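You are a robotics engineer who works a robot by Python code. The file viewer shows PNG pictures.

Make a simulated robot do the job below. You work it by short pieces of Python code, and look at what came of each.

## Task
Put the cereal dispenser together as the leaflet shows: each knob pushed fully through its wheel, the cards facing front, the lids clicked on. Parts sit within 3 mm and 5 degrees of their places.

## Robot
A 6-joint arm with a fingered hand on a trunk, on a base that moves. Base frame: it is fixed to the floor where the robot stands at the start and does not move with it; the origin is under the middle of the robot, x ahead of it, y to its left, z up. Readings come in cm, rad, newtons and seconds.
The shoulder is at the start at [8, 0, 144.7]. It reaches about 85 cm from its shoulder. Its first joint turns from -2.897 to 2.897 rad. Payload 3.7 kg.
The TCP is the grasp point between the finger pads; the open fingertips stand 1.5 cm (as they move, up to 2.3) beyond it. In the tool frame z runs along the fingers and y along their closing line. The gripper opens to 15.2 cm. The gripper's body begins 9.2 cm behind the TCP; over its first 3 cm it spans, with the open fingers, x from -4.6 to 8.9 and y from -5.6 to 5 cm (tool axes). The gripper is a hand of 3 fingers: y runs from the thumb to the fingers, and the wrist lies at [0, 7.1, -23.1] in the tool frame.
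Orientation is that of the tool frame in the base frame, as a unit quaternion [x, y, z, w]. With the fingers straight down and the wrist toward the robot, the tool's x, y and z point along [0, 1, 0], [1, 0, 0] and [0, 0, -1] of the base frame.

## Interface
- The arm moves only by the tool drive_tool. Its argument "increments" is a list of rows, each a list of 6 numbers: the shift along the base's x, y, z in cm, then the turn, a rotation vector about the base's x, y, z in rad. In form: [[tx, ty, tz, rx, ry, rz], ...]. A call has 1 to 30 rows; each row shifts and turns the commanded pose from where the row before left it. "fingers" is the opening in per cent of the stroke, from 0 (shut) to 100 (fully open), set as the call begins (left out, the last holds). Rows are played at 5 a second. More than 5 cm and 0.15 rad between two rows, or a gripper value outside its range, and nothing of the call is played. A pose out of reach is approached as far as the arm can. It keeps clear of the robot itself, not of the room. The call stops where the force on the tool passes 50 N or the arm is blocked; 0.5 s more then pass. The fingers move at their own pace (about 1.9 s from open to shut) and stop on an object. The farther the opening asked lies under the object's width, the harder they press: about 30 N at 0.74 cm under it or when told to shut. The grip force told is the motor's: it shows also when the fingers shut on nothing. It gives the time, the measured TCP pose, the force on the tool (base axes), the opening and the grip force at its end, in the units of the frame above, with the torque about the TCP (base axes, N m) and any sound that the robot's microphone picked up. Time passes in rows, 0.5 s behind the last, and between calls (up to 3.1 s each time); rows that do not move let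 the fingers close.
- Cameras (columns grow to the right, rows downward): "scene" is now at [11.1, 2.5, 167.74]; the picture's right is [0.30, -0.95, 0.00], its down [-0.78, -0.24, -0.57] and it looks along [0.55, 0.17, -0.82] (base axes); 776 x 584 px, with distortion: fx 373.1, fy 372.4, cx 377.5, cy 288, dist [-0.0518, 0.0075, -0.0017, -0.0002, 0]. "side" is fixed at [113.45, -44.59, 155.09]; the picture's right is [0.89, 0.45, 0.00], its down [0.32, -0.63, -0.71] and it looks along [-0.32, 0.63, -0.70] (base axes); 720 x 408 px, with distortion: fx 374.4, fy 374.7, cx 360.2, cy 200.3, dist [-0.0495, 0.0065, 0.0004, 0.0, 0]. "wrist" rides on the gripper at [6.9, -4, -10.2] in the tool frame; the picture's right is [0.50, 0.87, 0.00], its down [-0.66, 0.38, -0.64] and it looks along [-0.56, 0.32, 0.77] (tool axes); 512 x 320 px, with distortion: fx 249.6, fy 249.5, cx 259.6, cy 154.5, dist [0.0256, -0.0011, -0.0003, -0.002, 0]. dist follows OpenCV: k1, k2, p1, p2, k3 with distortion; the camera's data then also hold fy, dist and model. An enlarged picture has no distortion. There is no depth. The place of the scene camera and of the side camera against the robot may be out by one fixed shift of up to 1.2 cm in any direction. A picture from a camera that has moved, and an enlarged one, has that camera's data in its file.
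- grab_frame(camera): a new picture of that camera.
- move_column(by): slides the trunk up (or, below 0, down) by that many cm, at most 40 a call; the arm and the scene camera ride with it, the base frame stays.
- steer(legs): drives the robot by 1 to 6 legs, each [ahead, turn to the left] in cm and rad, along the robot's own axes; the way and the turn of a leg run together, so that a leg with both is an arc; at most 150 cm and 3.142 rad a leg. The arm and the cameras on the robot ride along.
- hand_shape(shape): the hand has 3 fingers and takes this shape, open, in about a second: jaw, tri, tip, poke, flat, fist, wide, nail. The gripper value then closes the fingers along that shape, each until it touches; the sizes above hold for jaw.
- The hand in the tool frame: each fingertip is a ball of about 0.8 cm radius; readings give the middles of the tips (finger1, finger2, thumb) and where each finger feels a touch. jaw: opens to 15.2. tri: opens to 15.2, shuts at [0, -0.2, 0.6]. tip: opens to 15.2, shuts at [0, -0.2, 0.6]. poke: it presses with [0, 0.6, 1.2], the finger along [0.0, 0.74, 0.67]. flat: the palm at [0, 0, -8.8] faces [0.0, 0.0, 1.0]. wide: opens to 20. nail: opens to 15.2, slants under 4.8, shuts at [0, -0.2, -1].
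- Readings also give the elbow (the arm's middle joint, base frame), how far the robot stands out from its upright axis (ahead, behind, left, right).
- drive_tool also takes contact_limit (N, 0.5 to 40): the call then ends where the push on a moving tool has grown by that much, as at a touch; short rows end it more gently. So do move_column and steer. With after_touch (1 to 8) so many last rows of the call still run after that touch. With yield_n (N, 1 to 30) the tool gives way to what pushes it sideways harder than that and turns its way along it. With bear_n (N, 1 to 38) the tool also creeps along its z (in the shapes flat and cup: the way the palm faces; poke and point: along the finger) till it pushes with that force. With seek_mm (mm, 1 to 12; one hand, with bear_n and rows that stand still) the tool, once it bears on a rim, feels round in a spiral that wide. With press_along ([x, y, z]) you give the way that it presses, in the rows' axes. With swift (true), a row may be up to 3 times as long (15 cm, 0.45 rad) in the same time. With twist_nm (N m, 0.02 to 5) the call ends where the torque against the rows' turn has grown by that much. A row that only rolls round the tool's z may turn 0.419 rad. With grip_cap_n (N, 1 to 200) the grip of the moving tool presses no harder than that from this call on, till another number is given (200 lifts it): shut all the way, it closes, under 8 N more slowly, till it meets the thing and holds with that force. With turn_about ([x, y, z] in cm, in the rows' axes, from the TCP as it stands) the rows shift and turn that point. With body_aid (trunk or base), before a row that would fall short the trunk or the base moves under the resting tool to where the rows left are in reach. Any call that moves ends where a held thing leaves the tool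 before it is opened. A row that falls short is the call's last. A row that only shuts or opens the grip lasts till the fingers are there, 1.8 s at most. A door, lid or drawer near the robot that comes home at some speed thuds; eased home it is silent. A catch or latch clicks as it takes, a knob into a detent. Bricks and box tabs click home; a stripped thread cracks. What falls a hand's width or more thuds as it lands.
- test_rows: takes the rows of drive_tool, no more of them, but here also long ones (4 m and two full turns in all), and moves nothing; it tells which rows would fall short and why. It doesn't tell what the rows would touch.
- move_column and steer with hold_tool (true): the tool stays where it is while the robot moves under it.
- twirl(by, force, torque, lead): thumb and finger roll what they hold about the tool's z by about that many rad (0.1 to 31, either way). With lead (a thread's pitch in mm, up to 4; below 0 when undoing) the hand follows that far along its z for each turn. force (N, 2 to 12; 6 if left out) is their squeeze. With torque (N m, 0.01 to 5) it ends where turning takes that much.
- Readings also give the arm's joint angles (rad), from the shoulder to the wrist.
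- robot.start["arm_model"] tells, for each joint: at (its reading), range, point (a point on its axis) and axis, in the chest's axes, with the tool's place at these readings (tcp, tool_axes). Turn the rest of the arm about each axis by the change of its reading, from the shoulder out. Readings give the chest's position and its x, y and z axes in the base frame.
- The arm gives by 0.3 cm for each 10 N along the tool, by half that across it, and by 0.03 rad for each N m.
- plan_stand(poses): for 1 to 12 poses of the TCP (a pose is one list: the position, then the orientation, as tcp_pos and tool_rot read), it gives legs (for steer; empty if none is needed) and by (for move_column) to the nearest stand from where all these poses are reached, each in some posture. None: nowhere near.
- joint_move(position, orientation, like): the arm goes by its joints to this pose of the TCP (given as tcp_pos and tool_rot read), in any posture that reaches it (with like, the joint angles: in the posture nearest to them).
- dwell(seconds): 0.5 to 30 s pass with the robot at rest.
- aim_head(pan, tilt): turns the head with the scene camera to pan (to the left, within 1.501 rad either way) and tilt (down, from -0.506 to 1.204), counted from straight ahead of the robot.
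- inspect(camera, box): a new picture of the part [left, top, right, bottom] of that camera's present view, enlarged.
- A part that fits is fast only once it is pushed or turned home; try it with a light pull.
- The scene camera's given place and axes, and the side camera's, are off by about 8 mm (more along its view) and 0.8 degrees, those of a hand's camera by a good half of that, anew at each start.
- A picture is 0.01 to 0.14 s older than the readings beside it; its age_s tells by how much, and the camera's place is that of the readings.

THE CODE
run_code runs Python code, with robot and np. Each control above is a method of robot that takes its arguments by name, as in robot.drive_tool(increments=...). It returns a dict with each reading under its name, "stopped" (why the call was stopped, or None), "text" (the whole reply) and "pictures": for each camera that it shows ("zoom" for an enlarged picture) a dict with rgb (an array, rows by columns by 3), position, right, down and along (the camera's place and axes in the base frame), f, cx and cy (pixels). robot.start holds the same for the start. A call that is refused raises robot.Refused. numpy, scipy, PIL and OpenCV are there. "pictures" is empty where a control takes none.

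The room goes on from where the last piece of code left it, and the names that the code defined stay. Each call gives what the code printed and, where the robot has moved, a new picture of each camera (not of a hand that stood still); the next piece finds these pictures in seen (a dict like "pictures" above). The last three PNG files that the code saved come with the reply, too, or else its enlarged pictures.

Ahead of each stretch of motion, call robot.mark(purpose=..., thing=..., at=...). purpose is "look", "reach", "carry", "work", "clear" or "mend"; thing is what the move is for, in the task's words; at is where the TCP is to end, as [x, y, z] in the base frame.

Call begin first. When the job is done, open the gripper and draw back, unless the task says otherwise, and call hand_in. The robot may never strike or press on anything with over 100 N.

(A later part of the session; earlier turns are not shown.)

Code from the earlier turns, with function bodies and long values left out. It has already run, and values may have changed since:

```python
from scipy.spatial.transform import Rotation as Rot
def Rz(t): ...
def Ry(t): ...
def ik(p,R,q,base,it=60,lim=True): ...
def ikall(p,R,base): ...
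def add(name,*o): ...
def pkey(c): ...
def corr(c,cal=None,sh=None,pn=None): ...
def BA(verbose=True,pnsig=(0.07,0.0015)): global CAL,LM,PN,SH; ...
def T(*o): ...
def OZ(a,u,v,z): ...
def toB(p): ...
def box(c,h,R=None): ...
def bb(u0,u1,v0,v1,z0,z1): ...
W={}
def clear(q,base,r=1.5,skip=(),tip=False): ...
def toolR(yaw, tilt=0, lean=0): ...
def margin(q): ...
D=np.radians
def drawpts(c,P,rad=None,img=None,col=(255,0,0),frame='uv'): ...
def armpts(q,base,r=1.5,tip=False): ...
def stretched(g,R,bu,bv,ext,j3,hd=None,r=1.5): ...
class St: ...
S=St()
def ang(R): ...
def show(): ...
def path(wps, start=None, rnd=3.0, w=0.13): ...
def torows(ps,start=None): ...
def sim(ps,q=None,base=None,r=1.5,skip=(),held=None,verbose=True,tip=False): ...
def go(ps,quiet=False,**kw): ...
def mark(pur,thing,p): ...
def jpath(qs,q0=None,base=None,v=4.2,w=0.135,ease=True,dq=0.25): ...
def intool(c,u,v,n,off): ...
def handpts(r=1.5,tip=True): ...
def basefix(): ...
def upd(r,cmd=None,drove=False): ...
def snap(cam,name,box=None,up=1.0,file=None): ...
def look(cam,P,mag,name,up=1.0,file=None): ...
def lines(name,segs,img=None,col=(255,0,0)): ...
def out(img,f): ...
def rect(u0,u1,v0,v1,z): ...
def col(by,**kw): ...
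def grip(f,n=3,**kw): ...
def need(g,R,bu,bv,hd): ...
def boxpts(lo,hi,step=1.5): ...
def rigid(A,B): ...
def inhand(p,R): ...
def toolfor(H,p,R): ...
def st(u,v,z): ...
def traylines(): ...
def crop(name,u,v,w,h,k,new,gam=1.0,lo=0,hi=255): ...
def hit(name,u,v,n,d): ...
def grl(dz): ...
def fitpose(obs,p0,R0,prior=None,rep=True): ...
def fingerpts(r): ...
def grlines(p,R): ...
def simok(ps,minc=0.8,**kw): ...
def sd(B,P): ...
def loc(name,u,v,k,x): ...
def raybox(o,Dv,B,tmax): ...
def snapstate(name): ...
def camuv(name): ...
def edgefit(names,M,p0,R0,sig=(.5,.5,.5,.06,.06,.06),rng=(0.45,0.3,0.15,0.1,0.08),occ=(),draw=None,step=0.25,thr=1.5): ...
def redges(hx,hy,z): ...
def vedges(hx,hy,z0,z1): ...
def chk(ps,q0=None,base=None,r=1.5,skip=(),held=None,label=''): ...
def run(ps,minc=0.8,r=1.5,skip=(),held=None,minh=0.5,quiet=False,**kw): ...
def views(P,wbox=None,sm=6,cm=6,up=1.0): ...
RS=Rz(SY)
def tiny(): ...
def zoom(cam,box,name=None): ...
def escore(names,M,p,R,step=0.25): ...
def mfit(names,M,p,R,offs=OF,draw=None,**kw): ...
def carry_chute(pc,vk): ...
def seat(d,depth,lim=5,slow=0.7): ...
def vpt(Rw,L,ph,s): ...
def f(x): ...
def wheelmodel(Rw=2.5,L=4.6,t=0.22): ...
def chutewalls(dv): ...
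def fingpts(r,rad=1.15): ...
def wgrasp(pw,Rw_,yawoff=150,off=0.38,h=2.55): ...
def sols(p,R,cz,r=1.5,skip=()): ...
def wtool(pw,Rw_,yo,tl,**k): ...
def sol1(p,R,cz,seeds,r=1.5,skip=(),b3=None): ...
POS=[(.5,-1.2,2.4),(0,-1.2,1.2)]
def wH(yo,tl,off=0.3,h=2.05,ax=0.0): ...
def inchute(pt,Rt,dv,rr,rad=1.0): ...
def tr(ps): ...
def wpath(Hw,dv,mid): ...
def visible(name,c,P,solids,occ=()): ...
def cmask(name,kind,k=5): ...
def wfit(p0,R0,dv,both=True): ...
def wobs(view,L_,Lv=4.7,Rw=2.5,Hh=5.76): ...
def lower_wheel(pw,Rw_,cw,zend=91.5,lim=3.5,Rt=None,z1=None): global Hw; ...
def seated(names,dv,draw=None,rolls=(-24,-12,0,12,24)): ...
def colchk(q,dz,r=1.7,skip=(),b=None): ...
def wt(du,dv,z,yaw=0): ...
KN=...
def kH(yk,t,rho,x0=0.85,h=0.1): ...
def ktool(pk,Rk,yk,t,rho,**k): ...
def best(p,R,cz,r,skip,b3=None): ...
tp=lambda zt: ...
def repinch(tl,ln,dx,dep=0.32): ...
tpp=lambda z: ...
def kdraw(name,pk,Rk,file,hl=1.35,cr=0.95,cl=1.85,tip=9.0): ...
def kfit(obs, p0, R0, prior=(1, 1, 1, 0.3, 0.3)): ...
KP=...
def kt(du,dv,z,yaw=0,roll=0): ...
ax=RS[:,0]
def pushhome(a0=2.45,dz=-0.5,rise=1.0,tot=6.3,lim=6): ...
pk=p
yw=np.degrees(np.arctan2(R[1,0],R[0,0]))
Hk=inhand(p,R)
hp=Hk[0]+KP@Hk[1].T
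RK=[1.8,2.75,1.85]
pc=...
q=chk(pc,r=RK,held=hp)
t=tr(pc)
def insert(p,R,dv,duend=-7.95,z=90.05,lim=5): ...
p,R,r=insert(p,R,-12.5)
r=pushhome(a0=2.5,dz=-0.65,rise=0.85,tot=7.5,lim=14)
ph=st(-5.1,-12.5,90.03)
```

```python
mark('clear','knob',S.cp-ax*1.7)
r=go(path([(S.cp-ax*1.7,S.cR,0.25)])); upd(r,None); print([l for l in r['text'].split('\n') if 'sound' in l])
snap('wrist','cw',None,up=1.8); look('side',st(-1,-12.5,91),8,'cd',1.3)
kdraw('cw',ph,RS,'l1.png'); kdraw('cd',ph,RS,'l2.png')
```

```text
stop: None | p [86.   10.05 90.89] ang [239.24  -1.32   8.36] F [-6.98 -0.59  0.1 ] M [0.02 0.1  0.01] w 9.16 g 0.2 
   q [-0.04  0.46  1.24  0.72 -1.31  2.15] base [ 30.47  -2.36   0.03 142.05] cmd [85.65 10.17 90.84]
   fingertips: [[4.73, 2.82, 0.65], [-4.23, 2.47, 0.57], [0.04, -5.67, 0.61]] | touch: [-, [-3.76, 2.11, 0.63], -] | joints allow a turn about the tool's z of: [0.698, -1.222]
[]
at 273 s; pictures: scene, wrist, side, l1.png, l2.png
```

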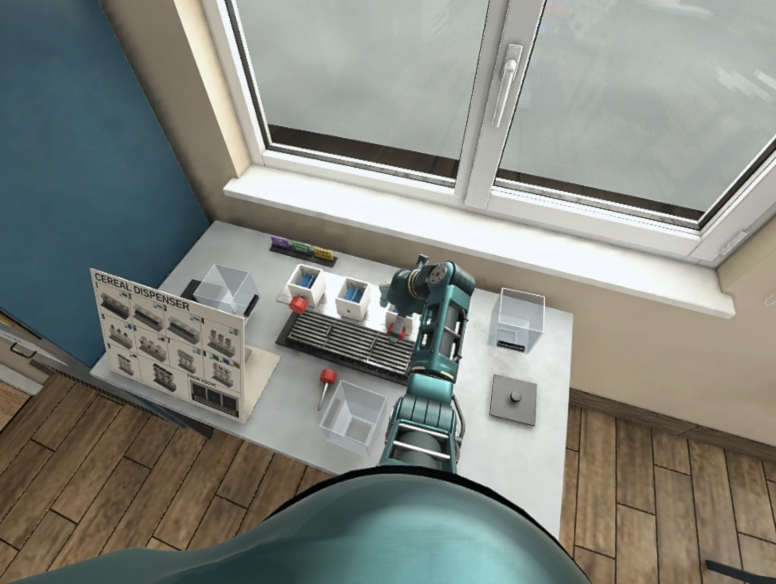

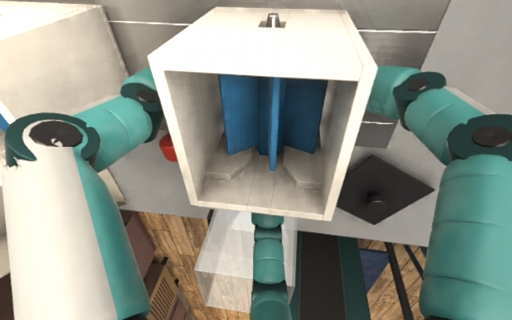

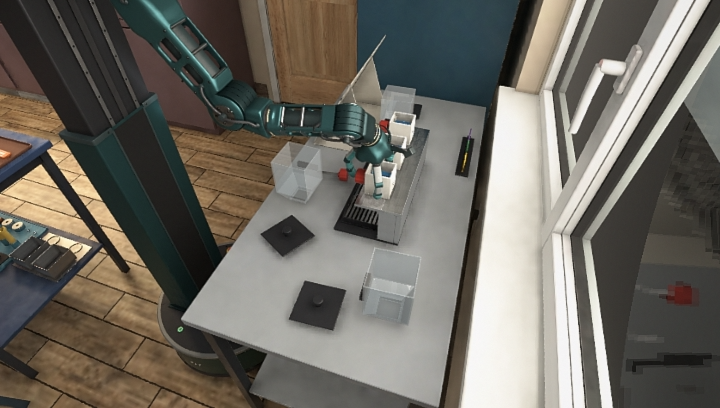

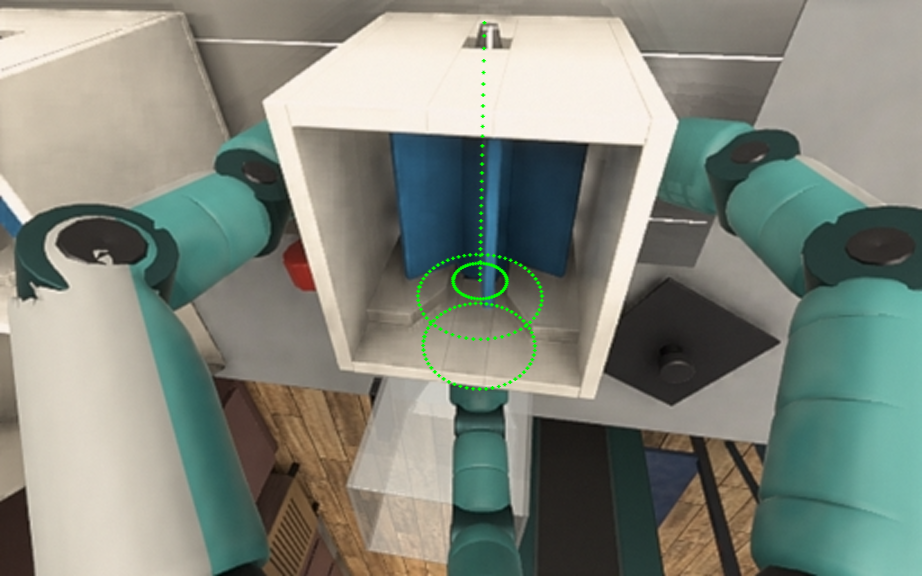

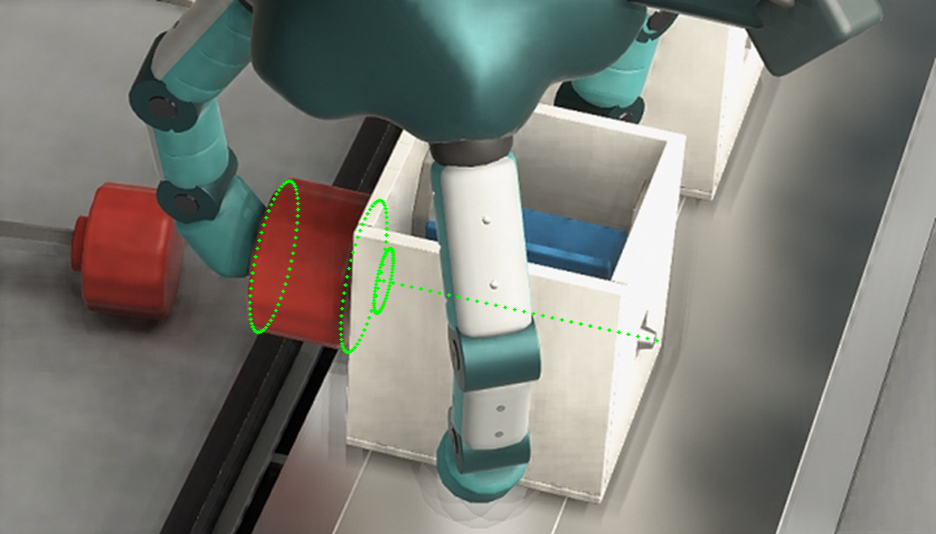

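```python
r=grip(75,2); upd(r,None); print([l for l in r['text'].split('\n') if 'sound' in l])
snap('wrist','cw',None,up=1.8); look('side',st(-1,-12.5,91),8,'cd',1.3)
kdraw('cw',ph,RS,'l1.png'); kdraw('cd',ph,RS,'l2.png')
```

```text
stop: None | p [85.89 10.16 90.74] ang [239.3   -1.49   8.34] F [ 0.07 -0.82  0.2 ] M [-0.01 -0.01  0.01] w 10.94 g 0.1 
   q [-0.04  0.45  1.25  0.72 -1.31  2.15] base [ 30.47  -2.37   0.03 142.02] cmd [86.   10.05 90.89]
   mean force: [-0.05, -0.06, 0.01] | fingertips: [[5.56, 3.25, 0.65], [-5.55, 3.19, 0.67], [0.0, -6.49, 0.56]] | joints allow a turn about the tool's z of: [0.698, -1.222]
[]
at 280 s; pictures: scene, wrist, side, l1.png, l2.png
```

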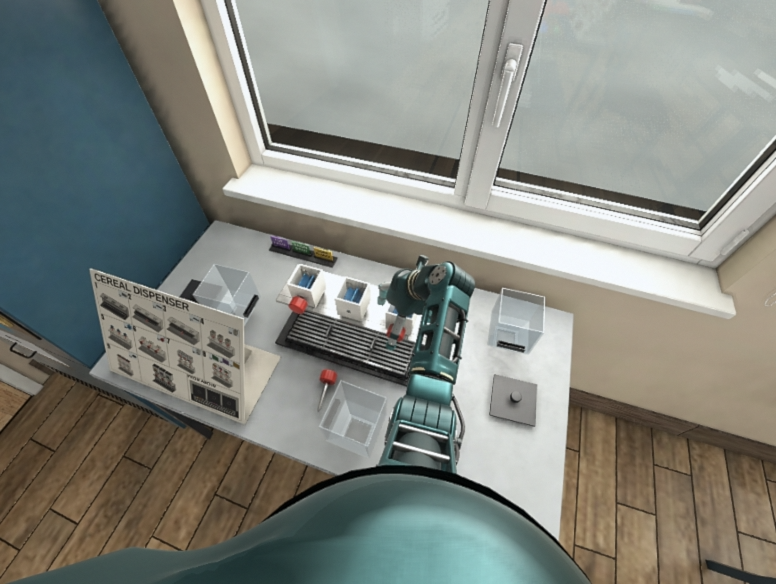

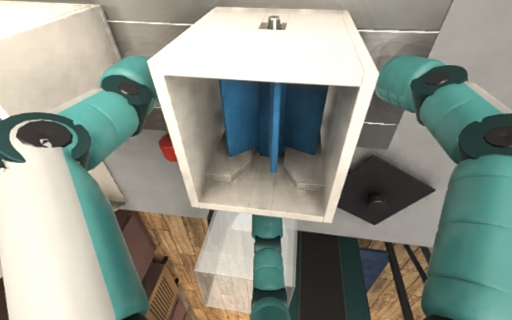

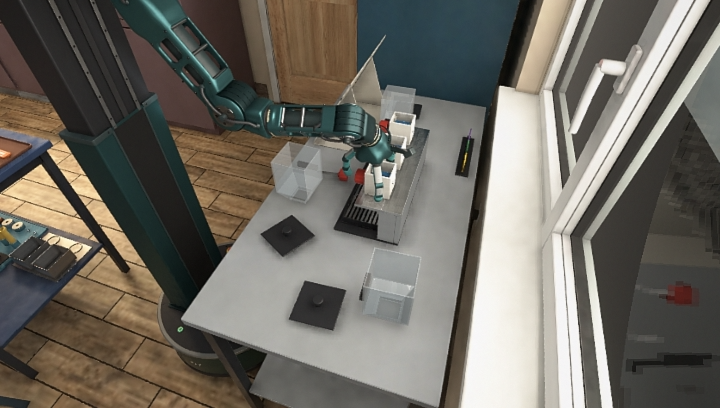

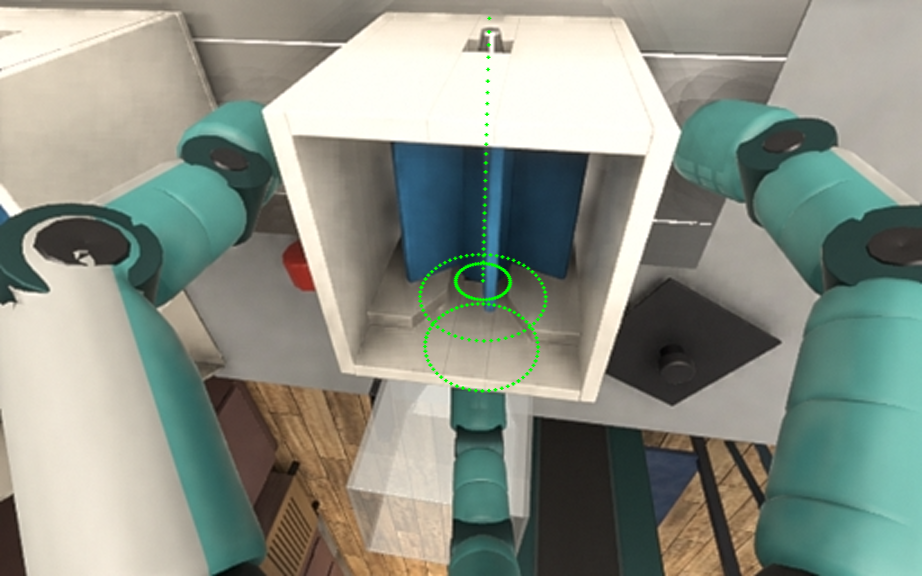

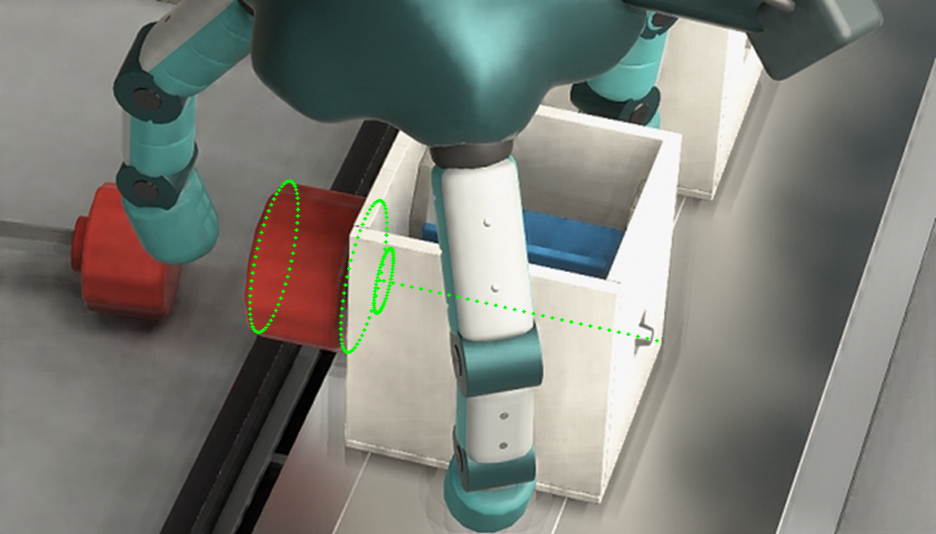

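```python
W['Kr']=box(st(-5.15,-12.5,89.95),[1.25,2,2],RS); W['Kl']=box(st(-5.6,12.5,89.8),[1.25,2,2],RS)
def lead(Rt,r=0.8,zc=None):
    # foremost finger point (toward +u) within the knob face's disc
    P=fingpts(r)@Rt.T; return P
for yawp,tl,ln in((240,25,15),(255,25,15),(300,25,15),(280,30,15),(300,30,10)):
    Rt=toolR(D(yawp),D(tl),D(ln)); P=fingpts(0.8)@Rt.T; i=P[:,0].argmax()
    lowP=P[P[:,2]<1.5]; j=lowP[:,0].argmax()
    tp=st(-6.35,12.5,90)-lowP[j]-[1.0,0,0]
    s_=sol1(tp,Rt,S.base[3],POS,r=0.8,skip=('Kl',)); s2=sol1(tp-ax*2,Rt,S.base[3],POS,r=0.8)
    print(yawp,tl,ln,P[i],lowP[j],tp,s_,s2[:2] if s2 else None)
pk,yw=KN['K2']
for t,rho in((0,12),(3,10),(3,0)):
    for cz in(142,):
        g,Rg=ktool(pk,Rz(D(yw)),120,t,rho,x0=.72,h=0); s_=sol1(g,Rg,cz,POS,r=3.7,skip=('table','K2')); print(t,rho,ang(Rg),s_)
        if s_: print(clear(ik(g,Rg,s_[2],S.base)[0],S.base,3.7,('table','K2'),True))
tiny()
```

```text
240 25 15 [0.67 1.69 2.03] [ 0.67 -2.48  0.91] [80.25 37.72 89.09] (0.25, 2.1, array([-0.76,  0.35,  1.17,  0.13, -0.36,  2.75])) (0.14, 1.04)
255 25 15 [ 1.13 -2.16  1.23] [ 1.13 -2.16  1.23] [79.79 37.4  88.77] (0.83, 2.06, array([-0.72,  0.34,  1.18,  0.53, -0.49,  2.17])) (0.74, 1.17)
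300 25 15 [ 2.26 -1.47  5.49] [ 1.58 -0.37  1.4 ] [79.34 35.61 88.6 ] (0.94, 2.12, array([-0.62,  0.41,  1.16,  0.72, -1.07,  1.37])) (0.93, 0.97)
280 30 15 [ 1.52 -2.95  5.14] [ 1.34 -1.07  1.28] [79.58 36.31 88.72] (1.18, 2.18, array([-0.69,  0.33,  1.22,  0.68, -0.72,  1.64])) (1.26, 1.04)
300 30 10 [ 1.75 -1.02  5.77] [ 1.36 -0.22  1.25] [79.56 35.46 88.75] (0.97, 2.01, array([-0.68,  0.4 ,  1.19,  0.56, -1.03,  1.45])) (0.96, 1.05)
0 12 [307.53   1.6  -11.89] None
3 10 [307.59  -1.64 -10.31] None
3 0 [307.71  -2.97  -0.4 ] None
at 280 s; pictures: t.png
```

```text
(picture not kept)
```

```python
Rt=toolR(D(268),D(33),D(12)); P=fingpts(0.8)@Rt.T; lowP=P[P[:,2]<1.6]; j=lowP[:,0].argmax(); print(lowP[j],np.round(P[[7,15,23,31,39,47,55,63,71]],1))
tp=st(-6.35,12.5,89.9)-lowP[j]-[1.0,0,0]; pre=tp-ax*1.7
p0=path([(S.cp-ax*1.5-S.cR[:,2]*6.3,S.cR,2.5)]); q=chk(p0,r=6.45)
p1=path([(np.array([78.5,20,98.5]),toolR(D(252),D(14),D(10)),4),(pre+[-0.8,-1.0,8],Rt,4),(pre+[0,0,4],Rt,2.5)],start=p0[-1],rnd=2.5)
chk(p1[:4],q,r=5); q=chk(p1,q,r=3); print(tr(p0+p1),colchk(q,-4,r=0.8))
b2=tuple(S.base[:3])+(S.base[3]-4,); chk([(pre,Rt),(tp+ax*0.6,Rt)],q,b2,r=0.8,skip=('Kl',))
tiny()
```

```text
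[ 1.14 -1.54  1.49] [[ 0.9 -3.5  5. ]
 [ 1.2 -1.7  1.8]
 [ 0.9 -0.5 -0.1]
 [-5.6 -2.3  0.9]
 [-2.4 -1.1 -0.5]
 [-0.4 -0.2 -0.9]
 [-2.2  3.6  4.5]
 [-0.5  2.2  1.5]
 [ 0.3  1.  -0.2]]
 rows 3 bad [] margin 0.50 jump 0.10 clear (0.85, 'P3', 0)  q [-0.02  0.43  1.52  0.7  -1.51  2.31]
 rows 4 bad [] margin 0.51 jump 0.13 clear (1.01, 'P3', 0)  q [-0.36  0.19  1.88  0.58 -1.29  2.26]
 rows 10 bad [] margin 0.51 jump 0.13 clear (0.48, 'Kl', 9)  q [-0.78  0.27  1.42  0.35 -0.67  2.1 ]
every row is in reach (0.1, 'leaf', np.float64(-1.6))
 rows 2 bad [] margin 0.90 jump 0.08 clear (0.64, 'leaf', 0)  q [-0.74  0.32  1.35  0.41 -0.66  2.03]
at 280 s; pictures: scene, wrist, side, t.png
```

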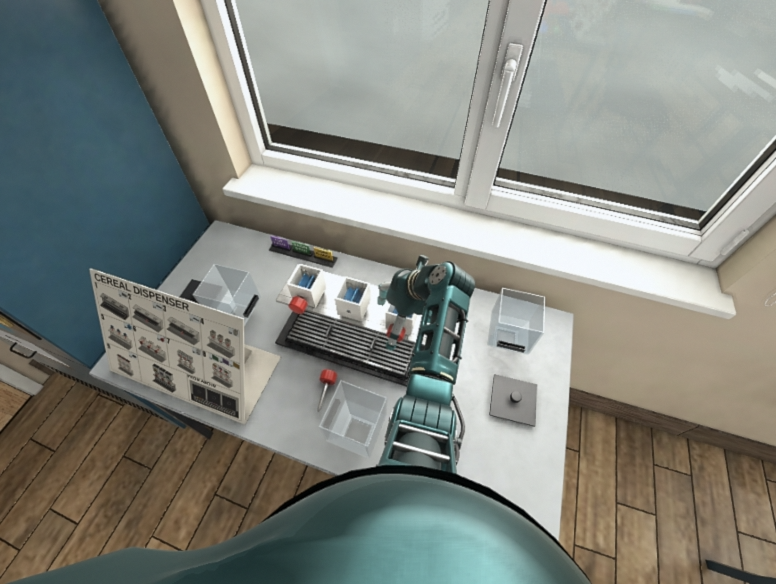

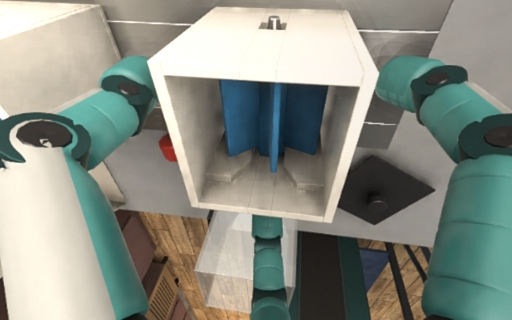

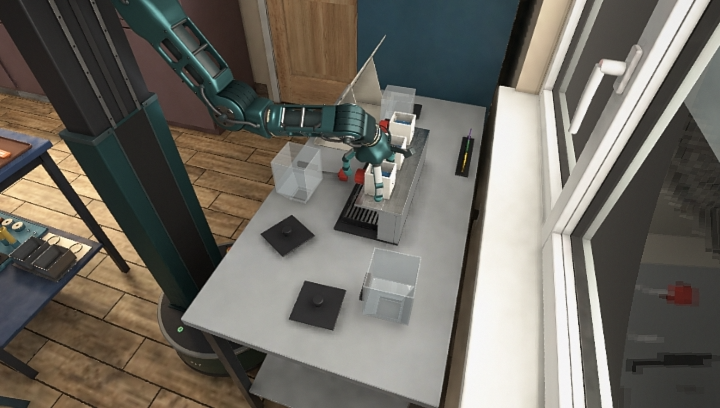

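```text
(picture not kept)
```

```python
def poke(yawp,tl,ln,dv=12.5):
    Rt=toolR(D(yawp),D(tl),D(ln)); P=fingpts(0.8)@Rt.T; lowP=P[np.hypot(P[:,1]+0.8,P[:,2]-0.6)<1.8]; j=lowP[:,0].argmax()
    return st(-6.35,dv,89.95)-lowP[j]-[1.0,0,0],Rt,lowP[j],P[P[:,0].argmax()]
for yawp,tl,ln in((250,25,28),(265,28,28),(250,30,30),(280,30,28),(240,22,25)):
    tp,Rt,lp,fp=poke(yawp,tl,ln); o=[]
    for pp in(tp-ax*1.7+[0,0,4],tp-ax*1.7,tp+ax*0.6):
        s_=sol1(pp,Rt,S.base[3],POS+[(0.7,-0.6,1.5)],r=0.8); o.append((s_[0],clear(ik(pp,Rt,s_[2],S.base)[0],S.base,0.8,('Kl',),True)) if s_ else None)
    print(yawp,tl,ln,tp,lp,fp,o,s_[2] if s_ else '')
tiny()
```

```text
250 25 28 [79.93 37.71 89.37] [ 0.99 -2.47  0.58] [ 0.99 -2.47  0.58] [(0.78, (4.1, 'leaf')), (1.13, (3.43, 'leaf')), (1.12, (1.93, 'shelf'))] [-0.66  0.3   1.15  1.15 -0.33  1.74]
265 28 28 [79.63 37.41 88.92] [ 1.29 -2.17  1.03] [ 1.29 -2.17  1.03] [(1.15, (3.33, 'leaf')), (1.2, (2.7, 'leaf')), (1.11, (1.89, 'shelf'))] [-0.64  0.29  1.14  1.23 -0.48  1.42]
250 30 30 [80.08 37.77 89.39] [ 0.84 -2.53  0.56] [ 0.84 -2.53  0.56] [(0.87, (3.84, 'leaf')), (1.15, (3.19, 'leaf')), (1.09, (1.84, 'shelf'))] [-0.69  0.27  1.13  1.5  -0.23  1.36]
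280 30 28 [79.44 36.99 88.47] [ 1.48 -1.75  1.48] [ 1.52 -4.03  4.34] [(1.16, (2.42, 'leaf')), (1.19, (2.59, 'leaf')), (1.1, (1.83, 'shelf'))] [-0.62  0.3   1.13  1.17 -0.63  1.23]
240 22 25 [80.17 37.83 89.52] [ 0.74 -2.59  0.43] [0.74 1.33 2.26] [(0.34, (3.43, 'leaf')), (0.54, (3.2, 'leaf')), (0.71, (1.88, 'shelf'))] [-0.68  0.32  1.16  0.72 -0.3   2.29]
at 280 s; pictures: t.png
```

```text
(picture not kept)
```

```python
tp,Rt,lp,fp=poke(265,28,28); pre=tp-ax*1.6
p0=path([(S.cp-ax*1.5-S.cR[:,2]*6.3,S.cR,2.5)]); q=chk(p0,r=6.45)
p1=path([(np.array([77.5,19,98.3]),toolR(D(250),D(12),D(16)),4),(pre+[-1.5,-2.5,5.5],Rt,3.5),(pre,Rt,2)],start=p0[-1],rnd=2.5)
chk(p1[:4],q,r=5.5); c1=chk.c; chk(p1[4:8],q,r=3.5); c2=chk.c; q=chk(p1,q,r=1.2); t=tr(p0+p1); print(t)
assert chk.ok and min(c1,c2,chk.c)>0.5 and 'every' in t
mark('clear','knob',p0[-1][0]); go(p0,quiet=True); mark('mend','knob',tp); r=go(p1,fingers=0,grip_cap_n=15)
look('side',st(-3,12.5,91),8,'cd',1.3,'l1.png')
r=go(path([(tp+ax*0.9,Rt,0.25)]),contact_limit=9)
look('side',st(-3,12.5,91),8,'cd',1.3); kdraw('cd',st(-5.1,12.5,90.03),RS,'l2.png')
```

```text
rows 3 bad [] margin 0.50 jump 0.10 clear (0.85, 'P3', 0)  q [-0.02  0.43  1.52  0.7  -1.51  2.31]
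 rows 4 bad [] margin 0.52 jump 0.14 clear (1.01, 'P3', 0)  q [-0.28  0.13  1.9   0.73 -1.24  2.24]
 rows 4 bad [] margin 0.71 jump 0.41 clear (2.68, 'Kl', 3)  q [-0.62  0.12  1.62  0.8  -0.66  1.93]
 rows 12 bad [] margin 0.52 jump 0.15 clear (0.65, 'Kl', 11)  q [-0.68  0.23  1.23  1.15 -0.45  1.51]
every row is in reach
stop: None | p [78.32 37.37 88.93] ang [264.88  28.33  27.62] F [-4.35 -1.22 -0.7 ] M [-0.01 -0.11 -0.16] w 3.6 g 0.0 
   q [-0.68  0.24  1.23  1.14 -0.45  1.51] base [ 30.47  -2.36   0.03 142.04] cmd [78.03 37.41 88.92]
   fingertips: [[1.98, 1.25, 0.52], [-2.36, 1.35, 0.64], [0.0, -2.63, 0.61]] | touch: [[4.4, 1.89, -0.49], -, -] | joints allow a turn about the tool's z of: [0.349, -5.585]
stop: stopped in row 10: the force on the tool changed by as much as was asked; the commanded pose now lies on the row's line, as far along as the tool got | p [79.5  37.37 89.06] ang [265.02  28.33  27.75] F [-3.85  0.62  0.6 ] M [ 0.01 -0.01 -0.07] w 0.0 g 14.6 
   q [-0.65  0.27  1.18  1.19 -0.47  1.46] base [ 30.47  -2.36   0.03 142.07] cmd [79.5  37.37 89.06]
   fingertips: [[0.52, 0.3, 0.72], [-0.64, 0.38, 0.65], [0.0, -0.52, 0.66]] | touch: [[2.83, 1.12, -0.53], -, -] | joints allow a turn about the tool's z of: [0.349, -5.585] | stopped in row 10: the force on the tool changed by as much as was asked; the commanded pose now lies on the row's line, as far along as the tool got
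at 286 s; pictures: scene, wrist, side, l1.png, l2.png
```

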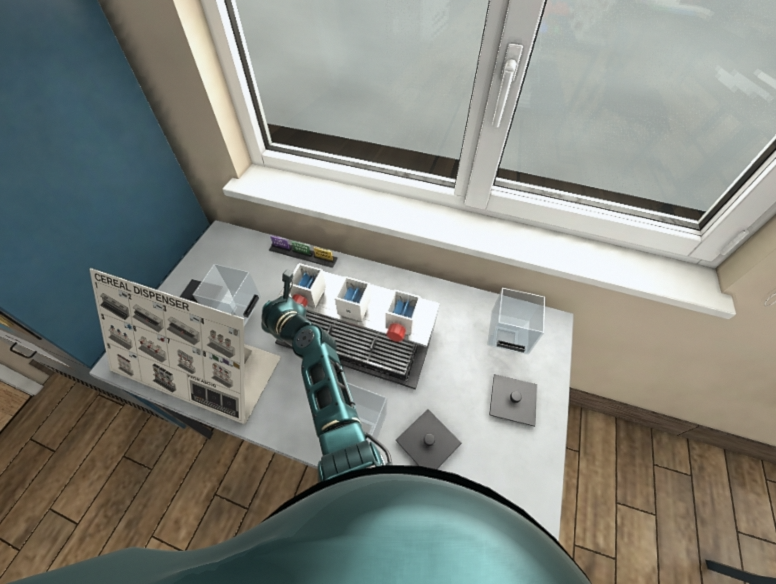

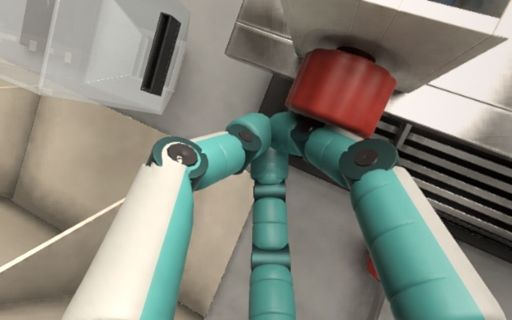

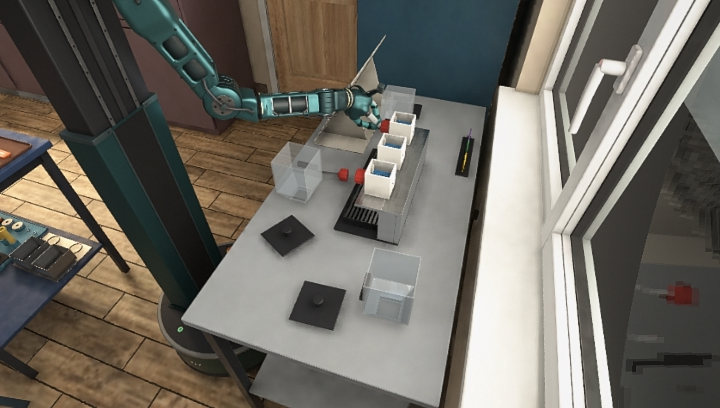

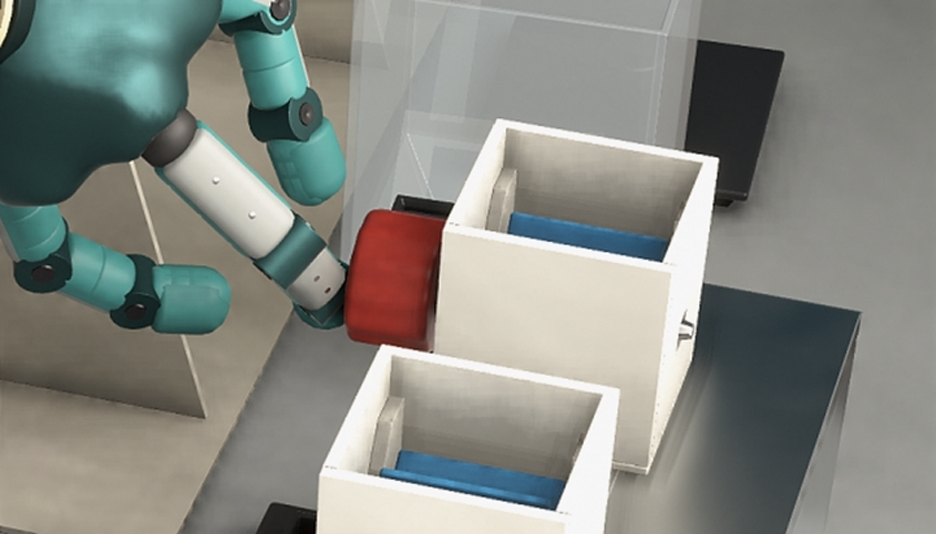

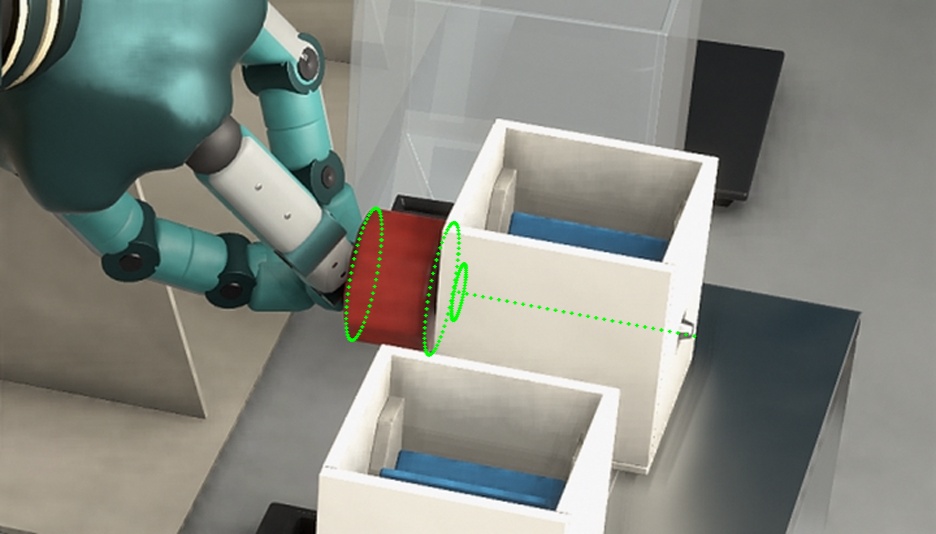

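```python
W['Kl']=box(st(-5.1,12.5,89.95),[1.25,2,2],RS)
mark('clear','knob',S.cp-ax*1.8); r=go(path([(S.cp-ax*1.8,S.cR,0.45)]),quiet=True); upd(r,None); show()
pk,yw=KN['K2']; g,Rg=ktool(pk,Rz(D(yw)),120,1,12,x0=.72,h=0); hv=g-Rg[:,2]*4.2; dz=4
p1=path([(np.array([74.5,31,88.5]),toolR(D(285),D(12),D(6)),3),(hv+[0,0,dz],Rg,2.5)],rnd=2)
q=chk(p1,r=3.55); t=tr(p1); print(t,colchk(q,-dz,r=3.55)); b2=tuple(S.base[:3])+(S.base[3]-dz,); chk(path([(g,Rg,1)],start=(hv,Rg)),q,b2,r=3.55,skip=('K2','table'))
look('side',st(-3,12.5,91),8,'cd',1.3); kdraw('cd',st(-5.1,12.5,90.03),RS,'l2.png')
```

```text
stop: None | p [77.87 37.32 89.12] ang [265.05  28.12  27.84] F [-0.64  0.41  0.  ] M [-0.01  0.03 -0.02] w 0.0 g 15.2 
   q [-0.68  0.23  1.25  1.12 -0.45  1.54] base [ 30.47  -2.36   0.03 142.06] cmd [77.87 37.32 89.12]
   fingertips: [[0.6, 0.32, 0.74], [-0.64, 0.38, 0.65], [0.0, -0.52, 0.66]] | joints allow a turn about the tool's z of: [0.349, -5.585]
 rows 11 bad [] margin 0.41 jump 0.16 clear (0.09, 'Kl', 0)  q [-0.6   0.54  0.93  0.52 -1.6   1.56]
every row is in reach (1.77, 'K2', np.float64(-4.0))
 rows 6 bad [] margin 0.43 jump 0.06 clear (0.63, 'plate', 5)  q [-0.58  0.59  0.67  0.53 -1.42  1.44]
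at 288 s; pictures: scene, wrist, side, l2.png
```

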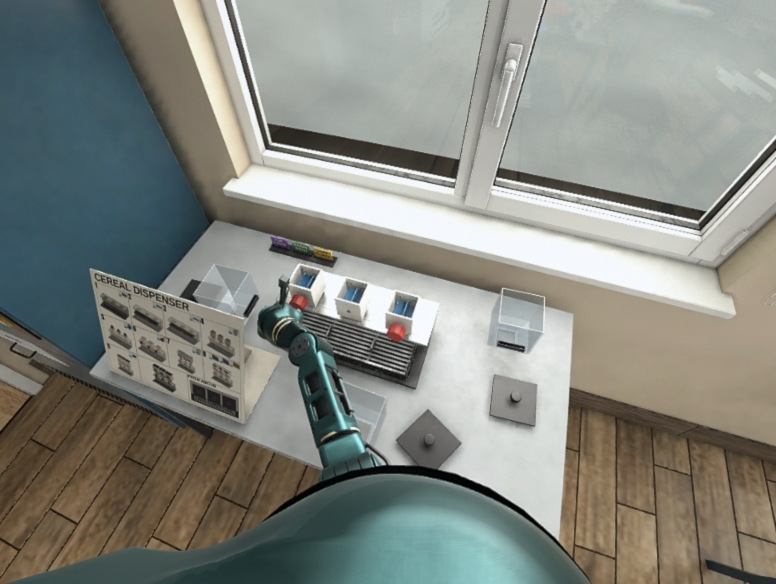

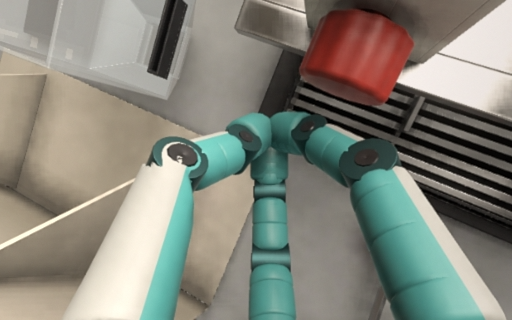

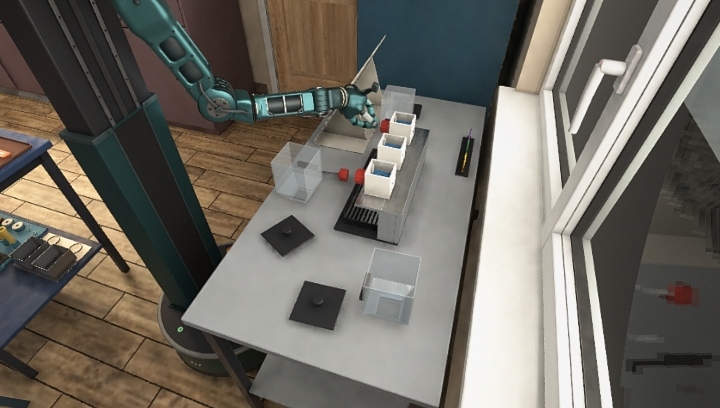

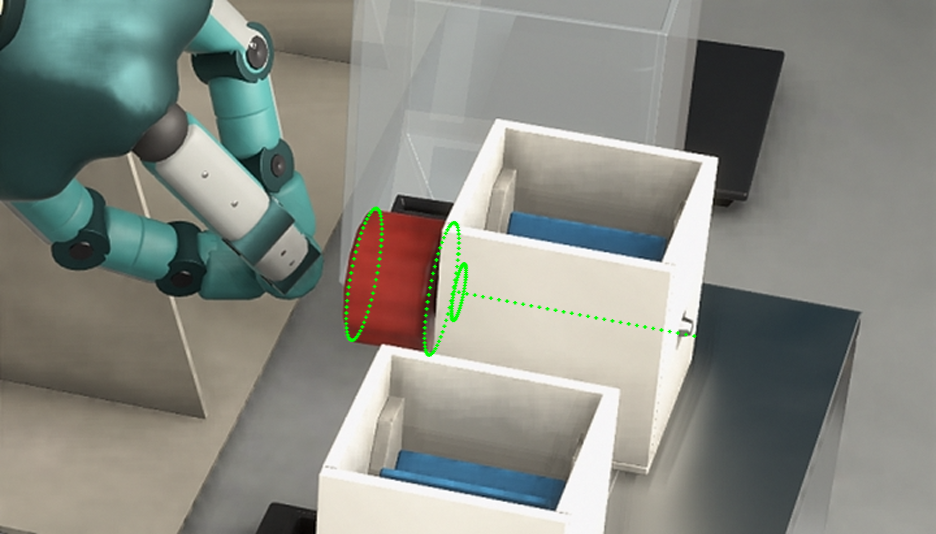

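```python
p1=path([(np.array([75.6,34.8,89.0]),toolR(D(270),D(24),D(23)),2.6),(np.array([73.8,30,88.]),toolR(D(288),D(10),D(4)),3),(hv+[0,0,dz],Rg,2.5)],rnd=1.5)
print(clear(S.q,S.base,1.8,(),True)); chk(p1[:1],r=2.6); c1=chk.c; chk(p1[1:],r=3.55); t=tr(p1); print(t)
assert min(c1,chk.c)>0.8 and chk.ok and 'every' in t
mark('reach','knob',g); r=go(p1,fingers=36,quiet=True); col(-dz)
snap('wrist','cw',[150,0,430,220],up=1.8); look('side',pk+[-3,0,1],8,'cd',1.3)
kdraw('cw',pk,Rz(D(yw)),'l1.png'); kdraw('cd',pk,Rz(D(yw)),'l2.png')
```

```text
(0.99, 'Kl')
 rows 1 bad [] margin 1.26 jump 0.11 clear (1.14, 'Kl', 0)  q [-0.67  0.21  1.31  1.01 -0.53  1.63]
 rows 10 bad [] margin 0.41 jump 0.25 clear (2.15, 'Kl', 0)  q [-0.6   0.54  0.93  0.52 -1.6   1.56]
every row is in reach
stop: None | p [71.91 25.59 80.74] ang [307.42   0.64 -11.52] F [ 0.02  0.1  -0.8 ] M [-0.01  0.03 -0.02] w 5.39 g 0.1 
   q [-0.59  0.53  0.94  0.53 -1.59  1.56] base [ 30.47  -2.36   0.03 138.15] cmd [71.92 25.56 80.69]
   fingertips: [[3.12, 1.82, 0.65], [-3.1, 1.8, 0.62], [-0.01, -3.6, 0.59]]
at 292 s; pictures: scene, wrist, side, l1.png, l2.png
```

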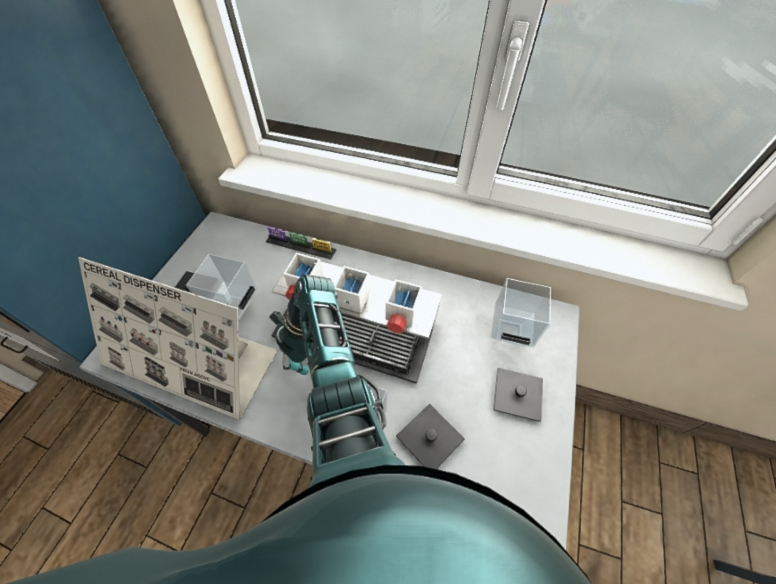

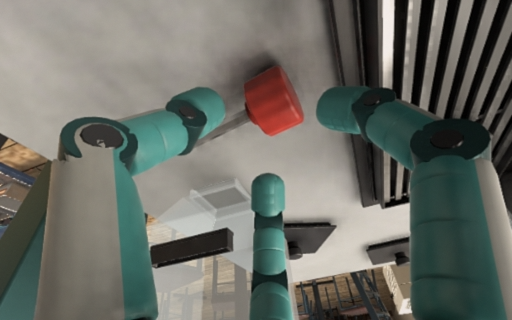

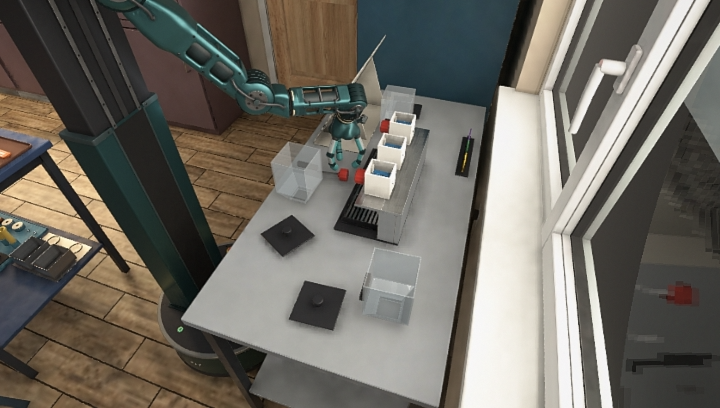

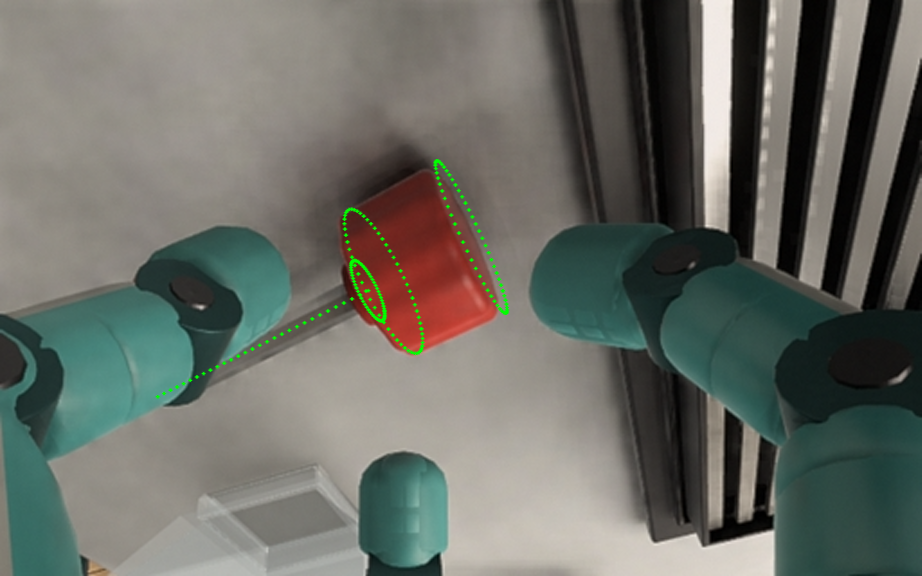

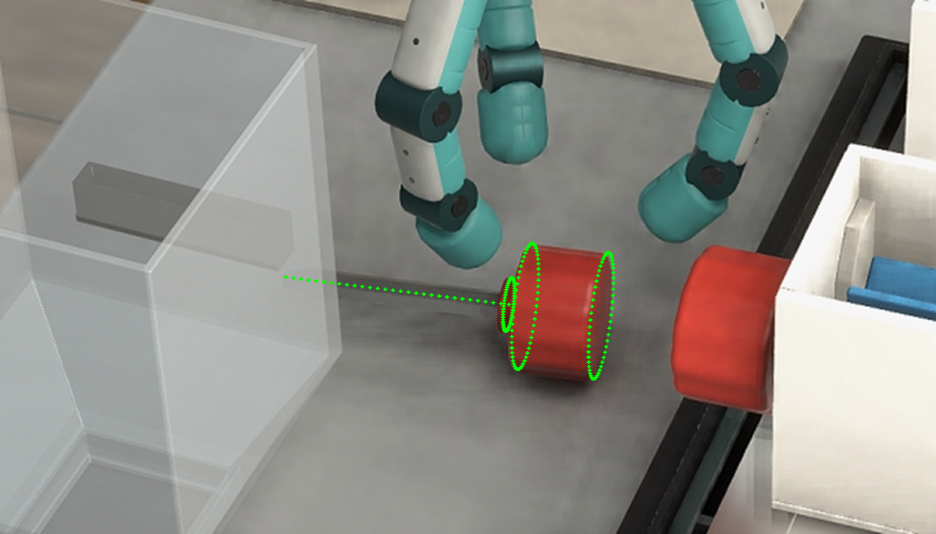

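```python
pk=pk+0.18*Rz(D(yw))[:,0]+[0,-0.06,0]; KN['K2']=(pk,yw)
g,Rg=ktool(pk,Rz(D(yw)),120,1,12,x0=.72,h=0)
ps=path([(g-Rg[:,2]*2.4,Rg,0.7),(g,Rg,0.8)],rnd=0.3); print(tr(ps))
r=go(ps,contact_limit=5)
if not r['stopped']: grip(0,4,grip_cap_n=16)
snap('wrist','cw',[110,30,370,230],up=1.8,file='l1.png'); look('side',pk+[-3,0,1],9,'cd',1.3,'l2.png');
```

```text
every row is in reach
stop: None | p [71.75 24.68 76.68] ang [307.27   0.7  -11.52] F [-0.39  0.06 -0.3 ] M [-0.01  0.02 -0.01] w 5.39 g 0.0 
   q [-0.58  0.57  0.71  0.53 -1.43  1.45] base [ 30.47  -2.36   0.03 138.18] cmd [71.79 24.6  76.59]
   fingertips: [[3.12, 1.82, 0.65], [-3.1, 1.8, 0.62], [-0.01, -3.6, 0.59]] | joints allow a turn about the tool's z of: [1.222, -0.175]
stop: None | p [71.75 24.67 76.69] ang [307.34   0.67 -11.52] F [-0.58  0.19  0.2 ] M [-0.   -0.01  0.01] w 3.33 g 15.8 
   q [-0.58  0.57  0.71  0.53 -1.43  1.45] base [ 30.47  -2.36   0.03 138.19] cmd [71.79 24.6  76.59]
   mean force: [-0.18, -0.28, -0.06] | fingertips: [[2.39, 1.42, 0.62], [-1.54, 0.92, 0.42], [0.01, -1.77, 0.32]] | touch: [[2.06, 1.08, 0.54], [-1.08, 1.09, 0.56], [0.38, -1.5, 0.36]] | joints allow a turn about the tool's z of: [1.222, -0.175]
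at 296 s; pictures: scene, wrist, side, l1.png, l2.png
```

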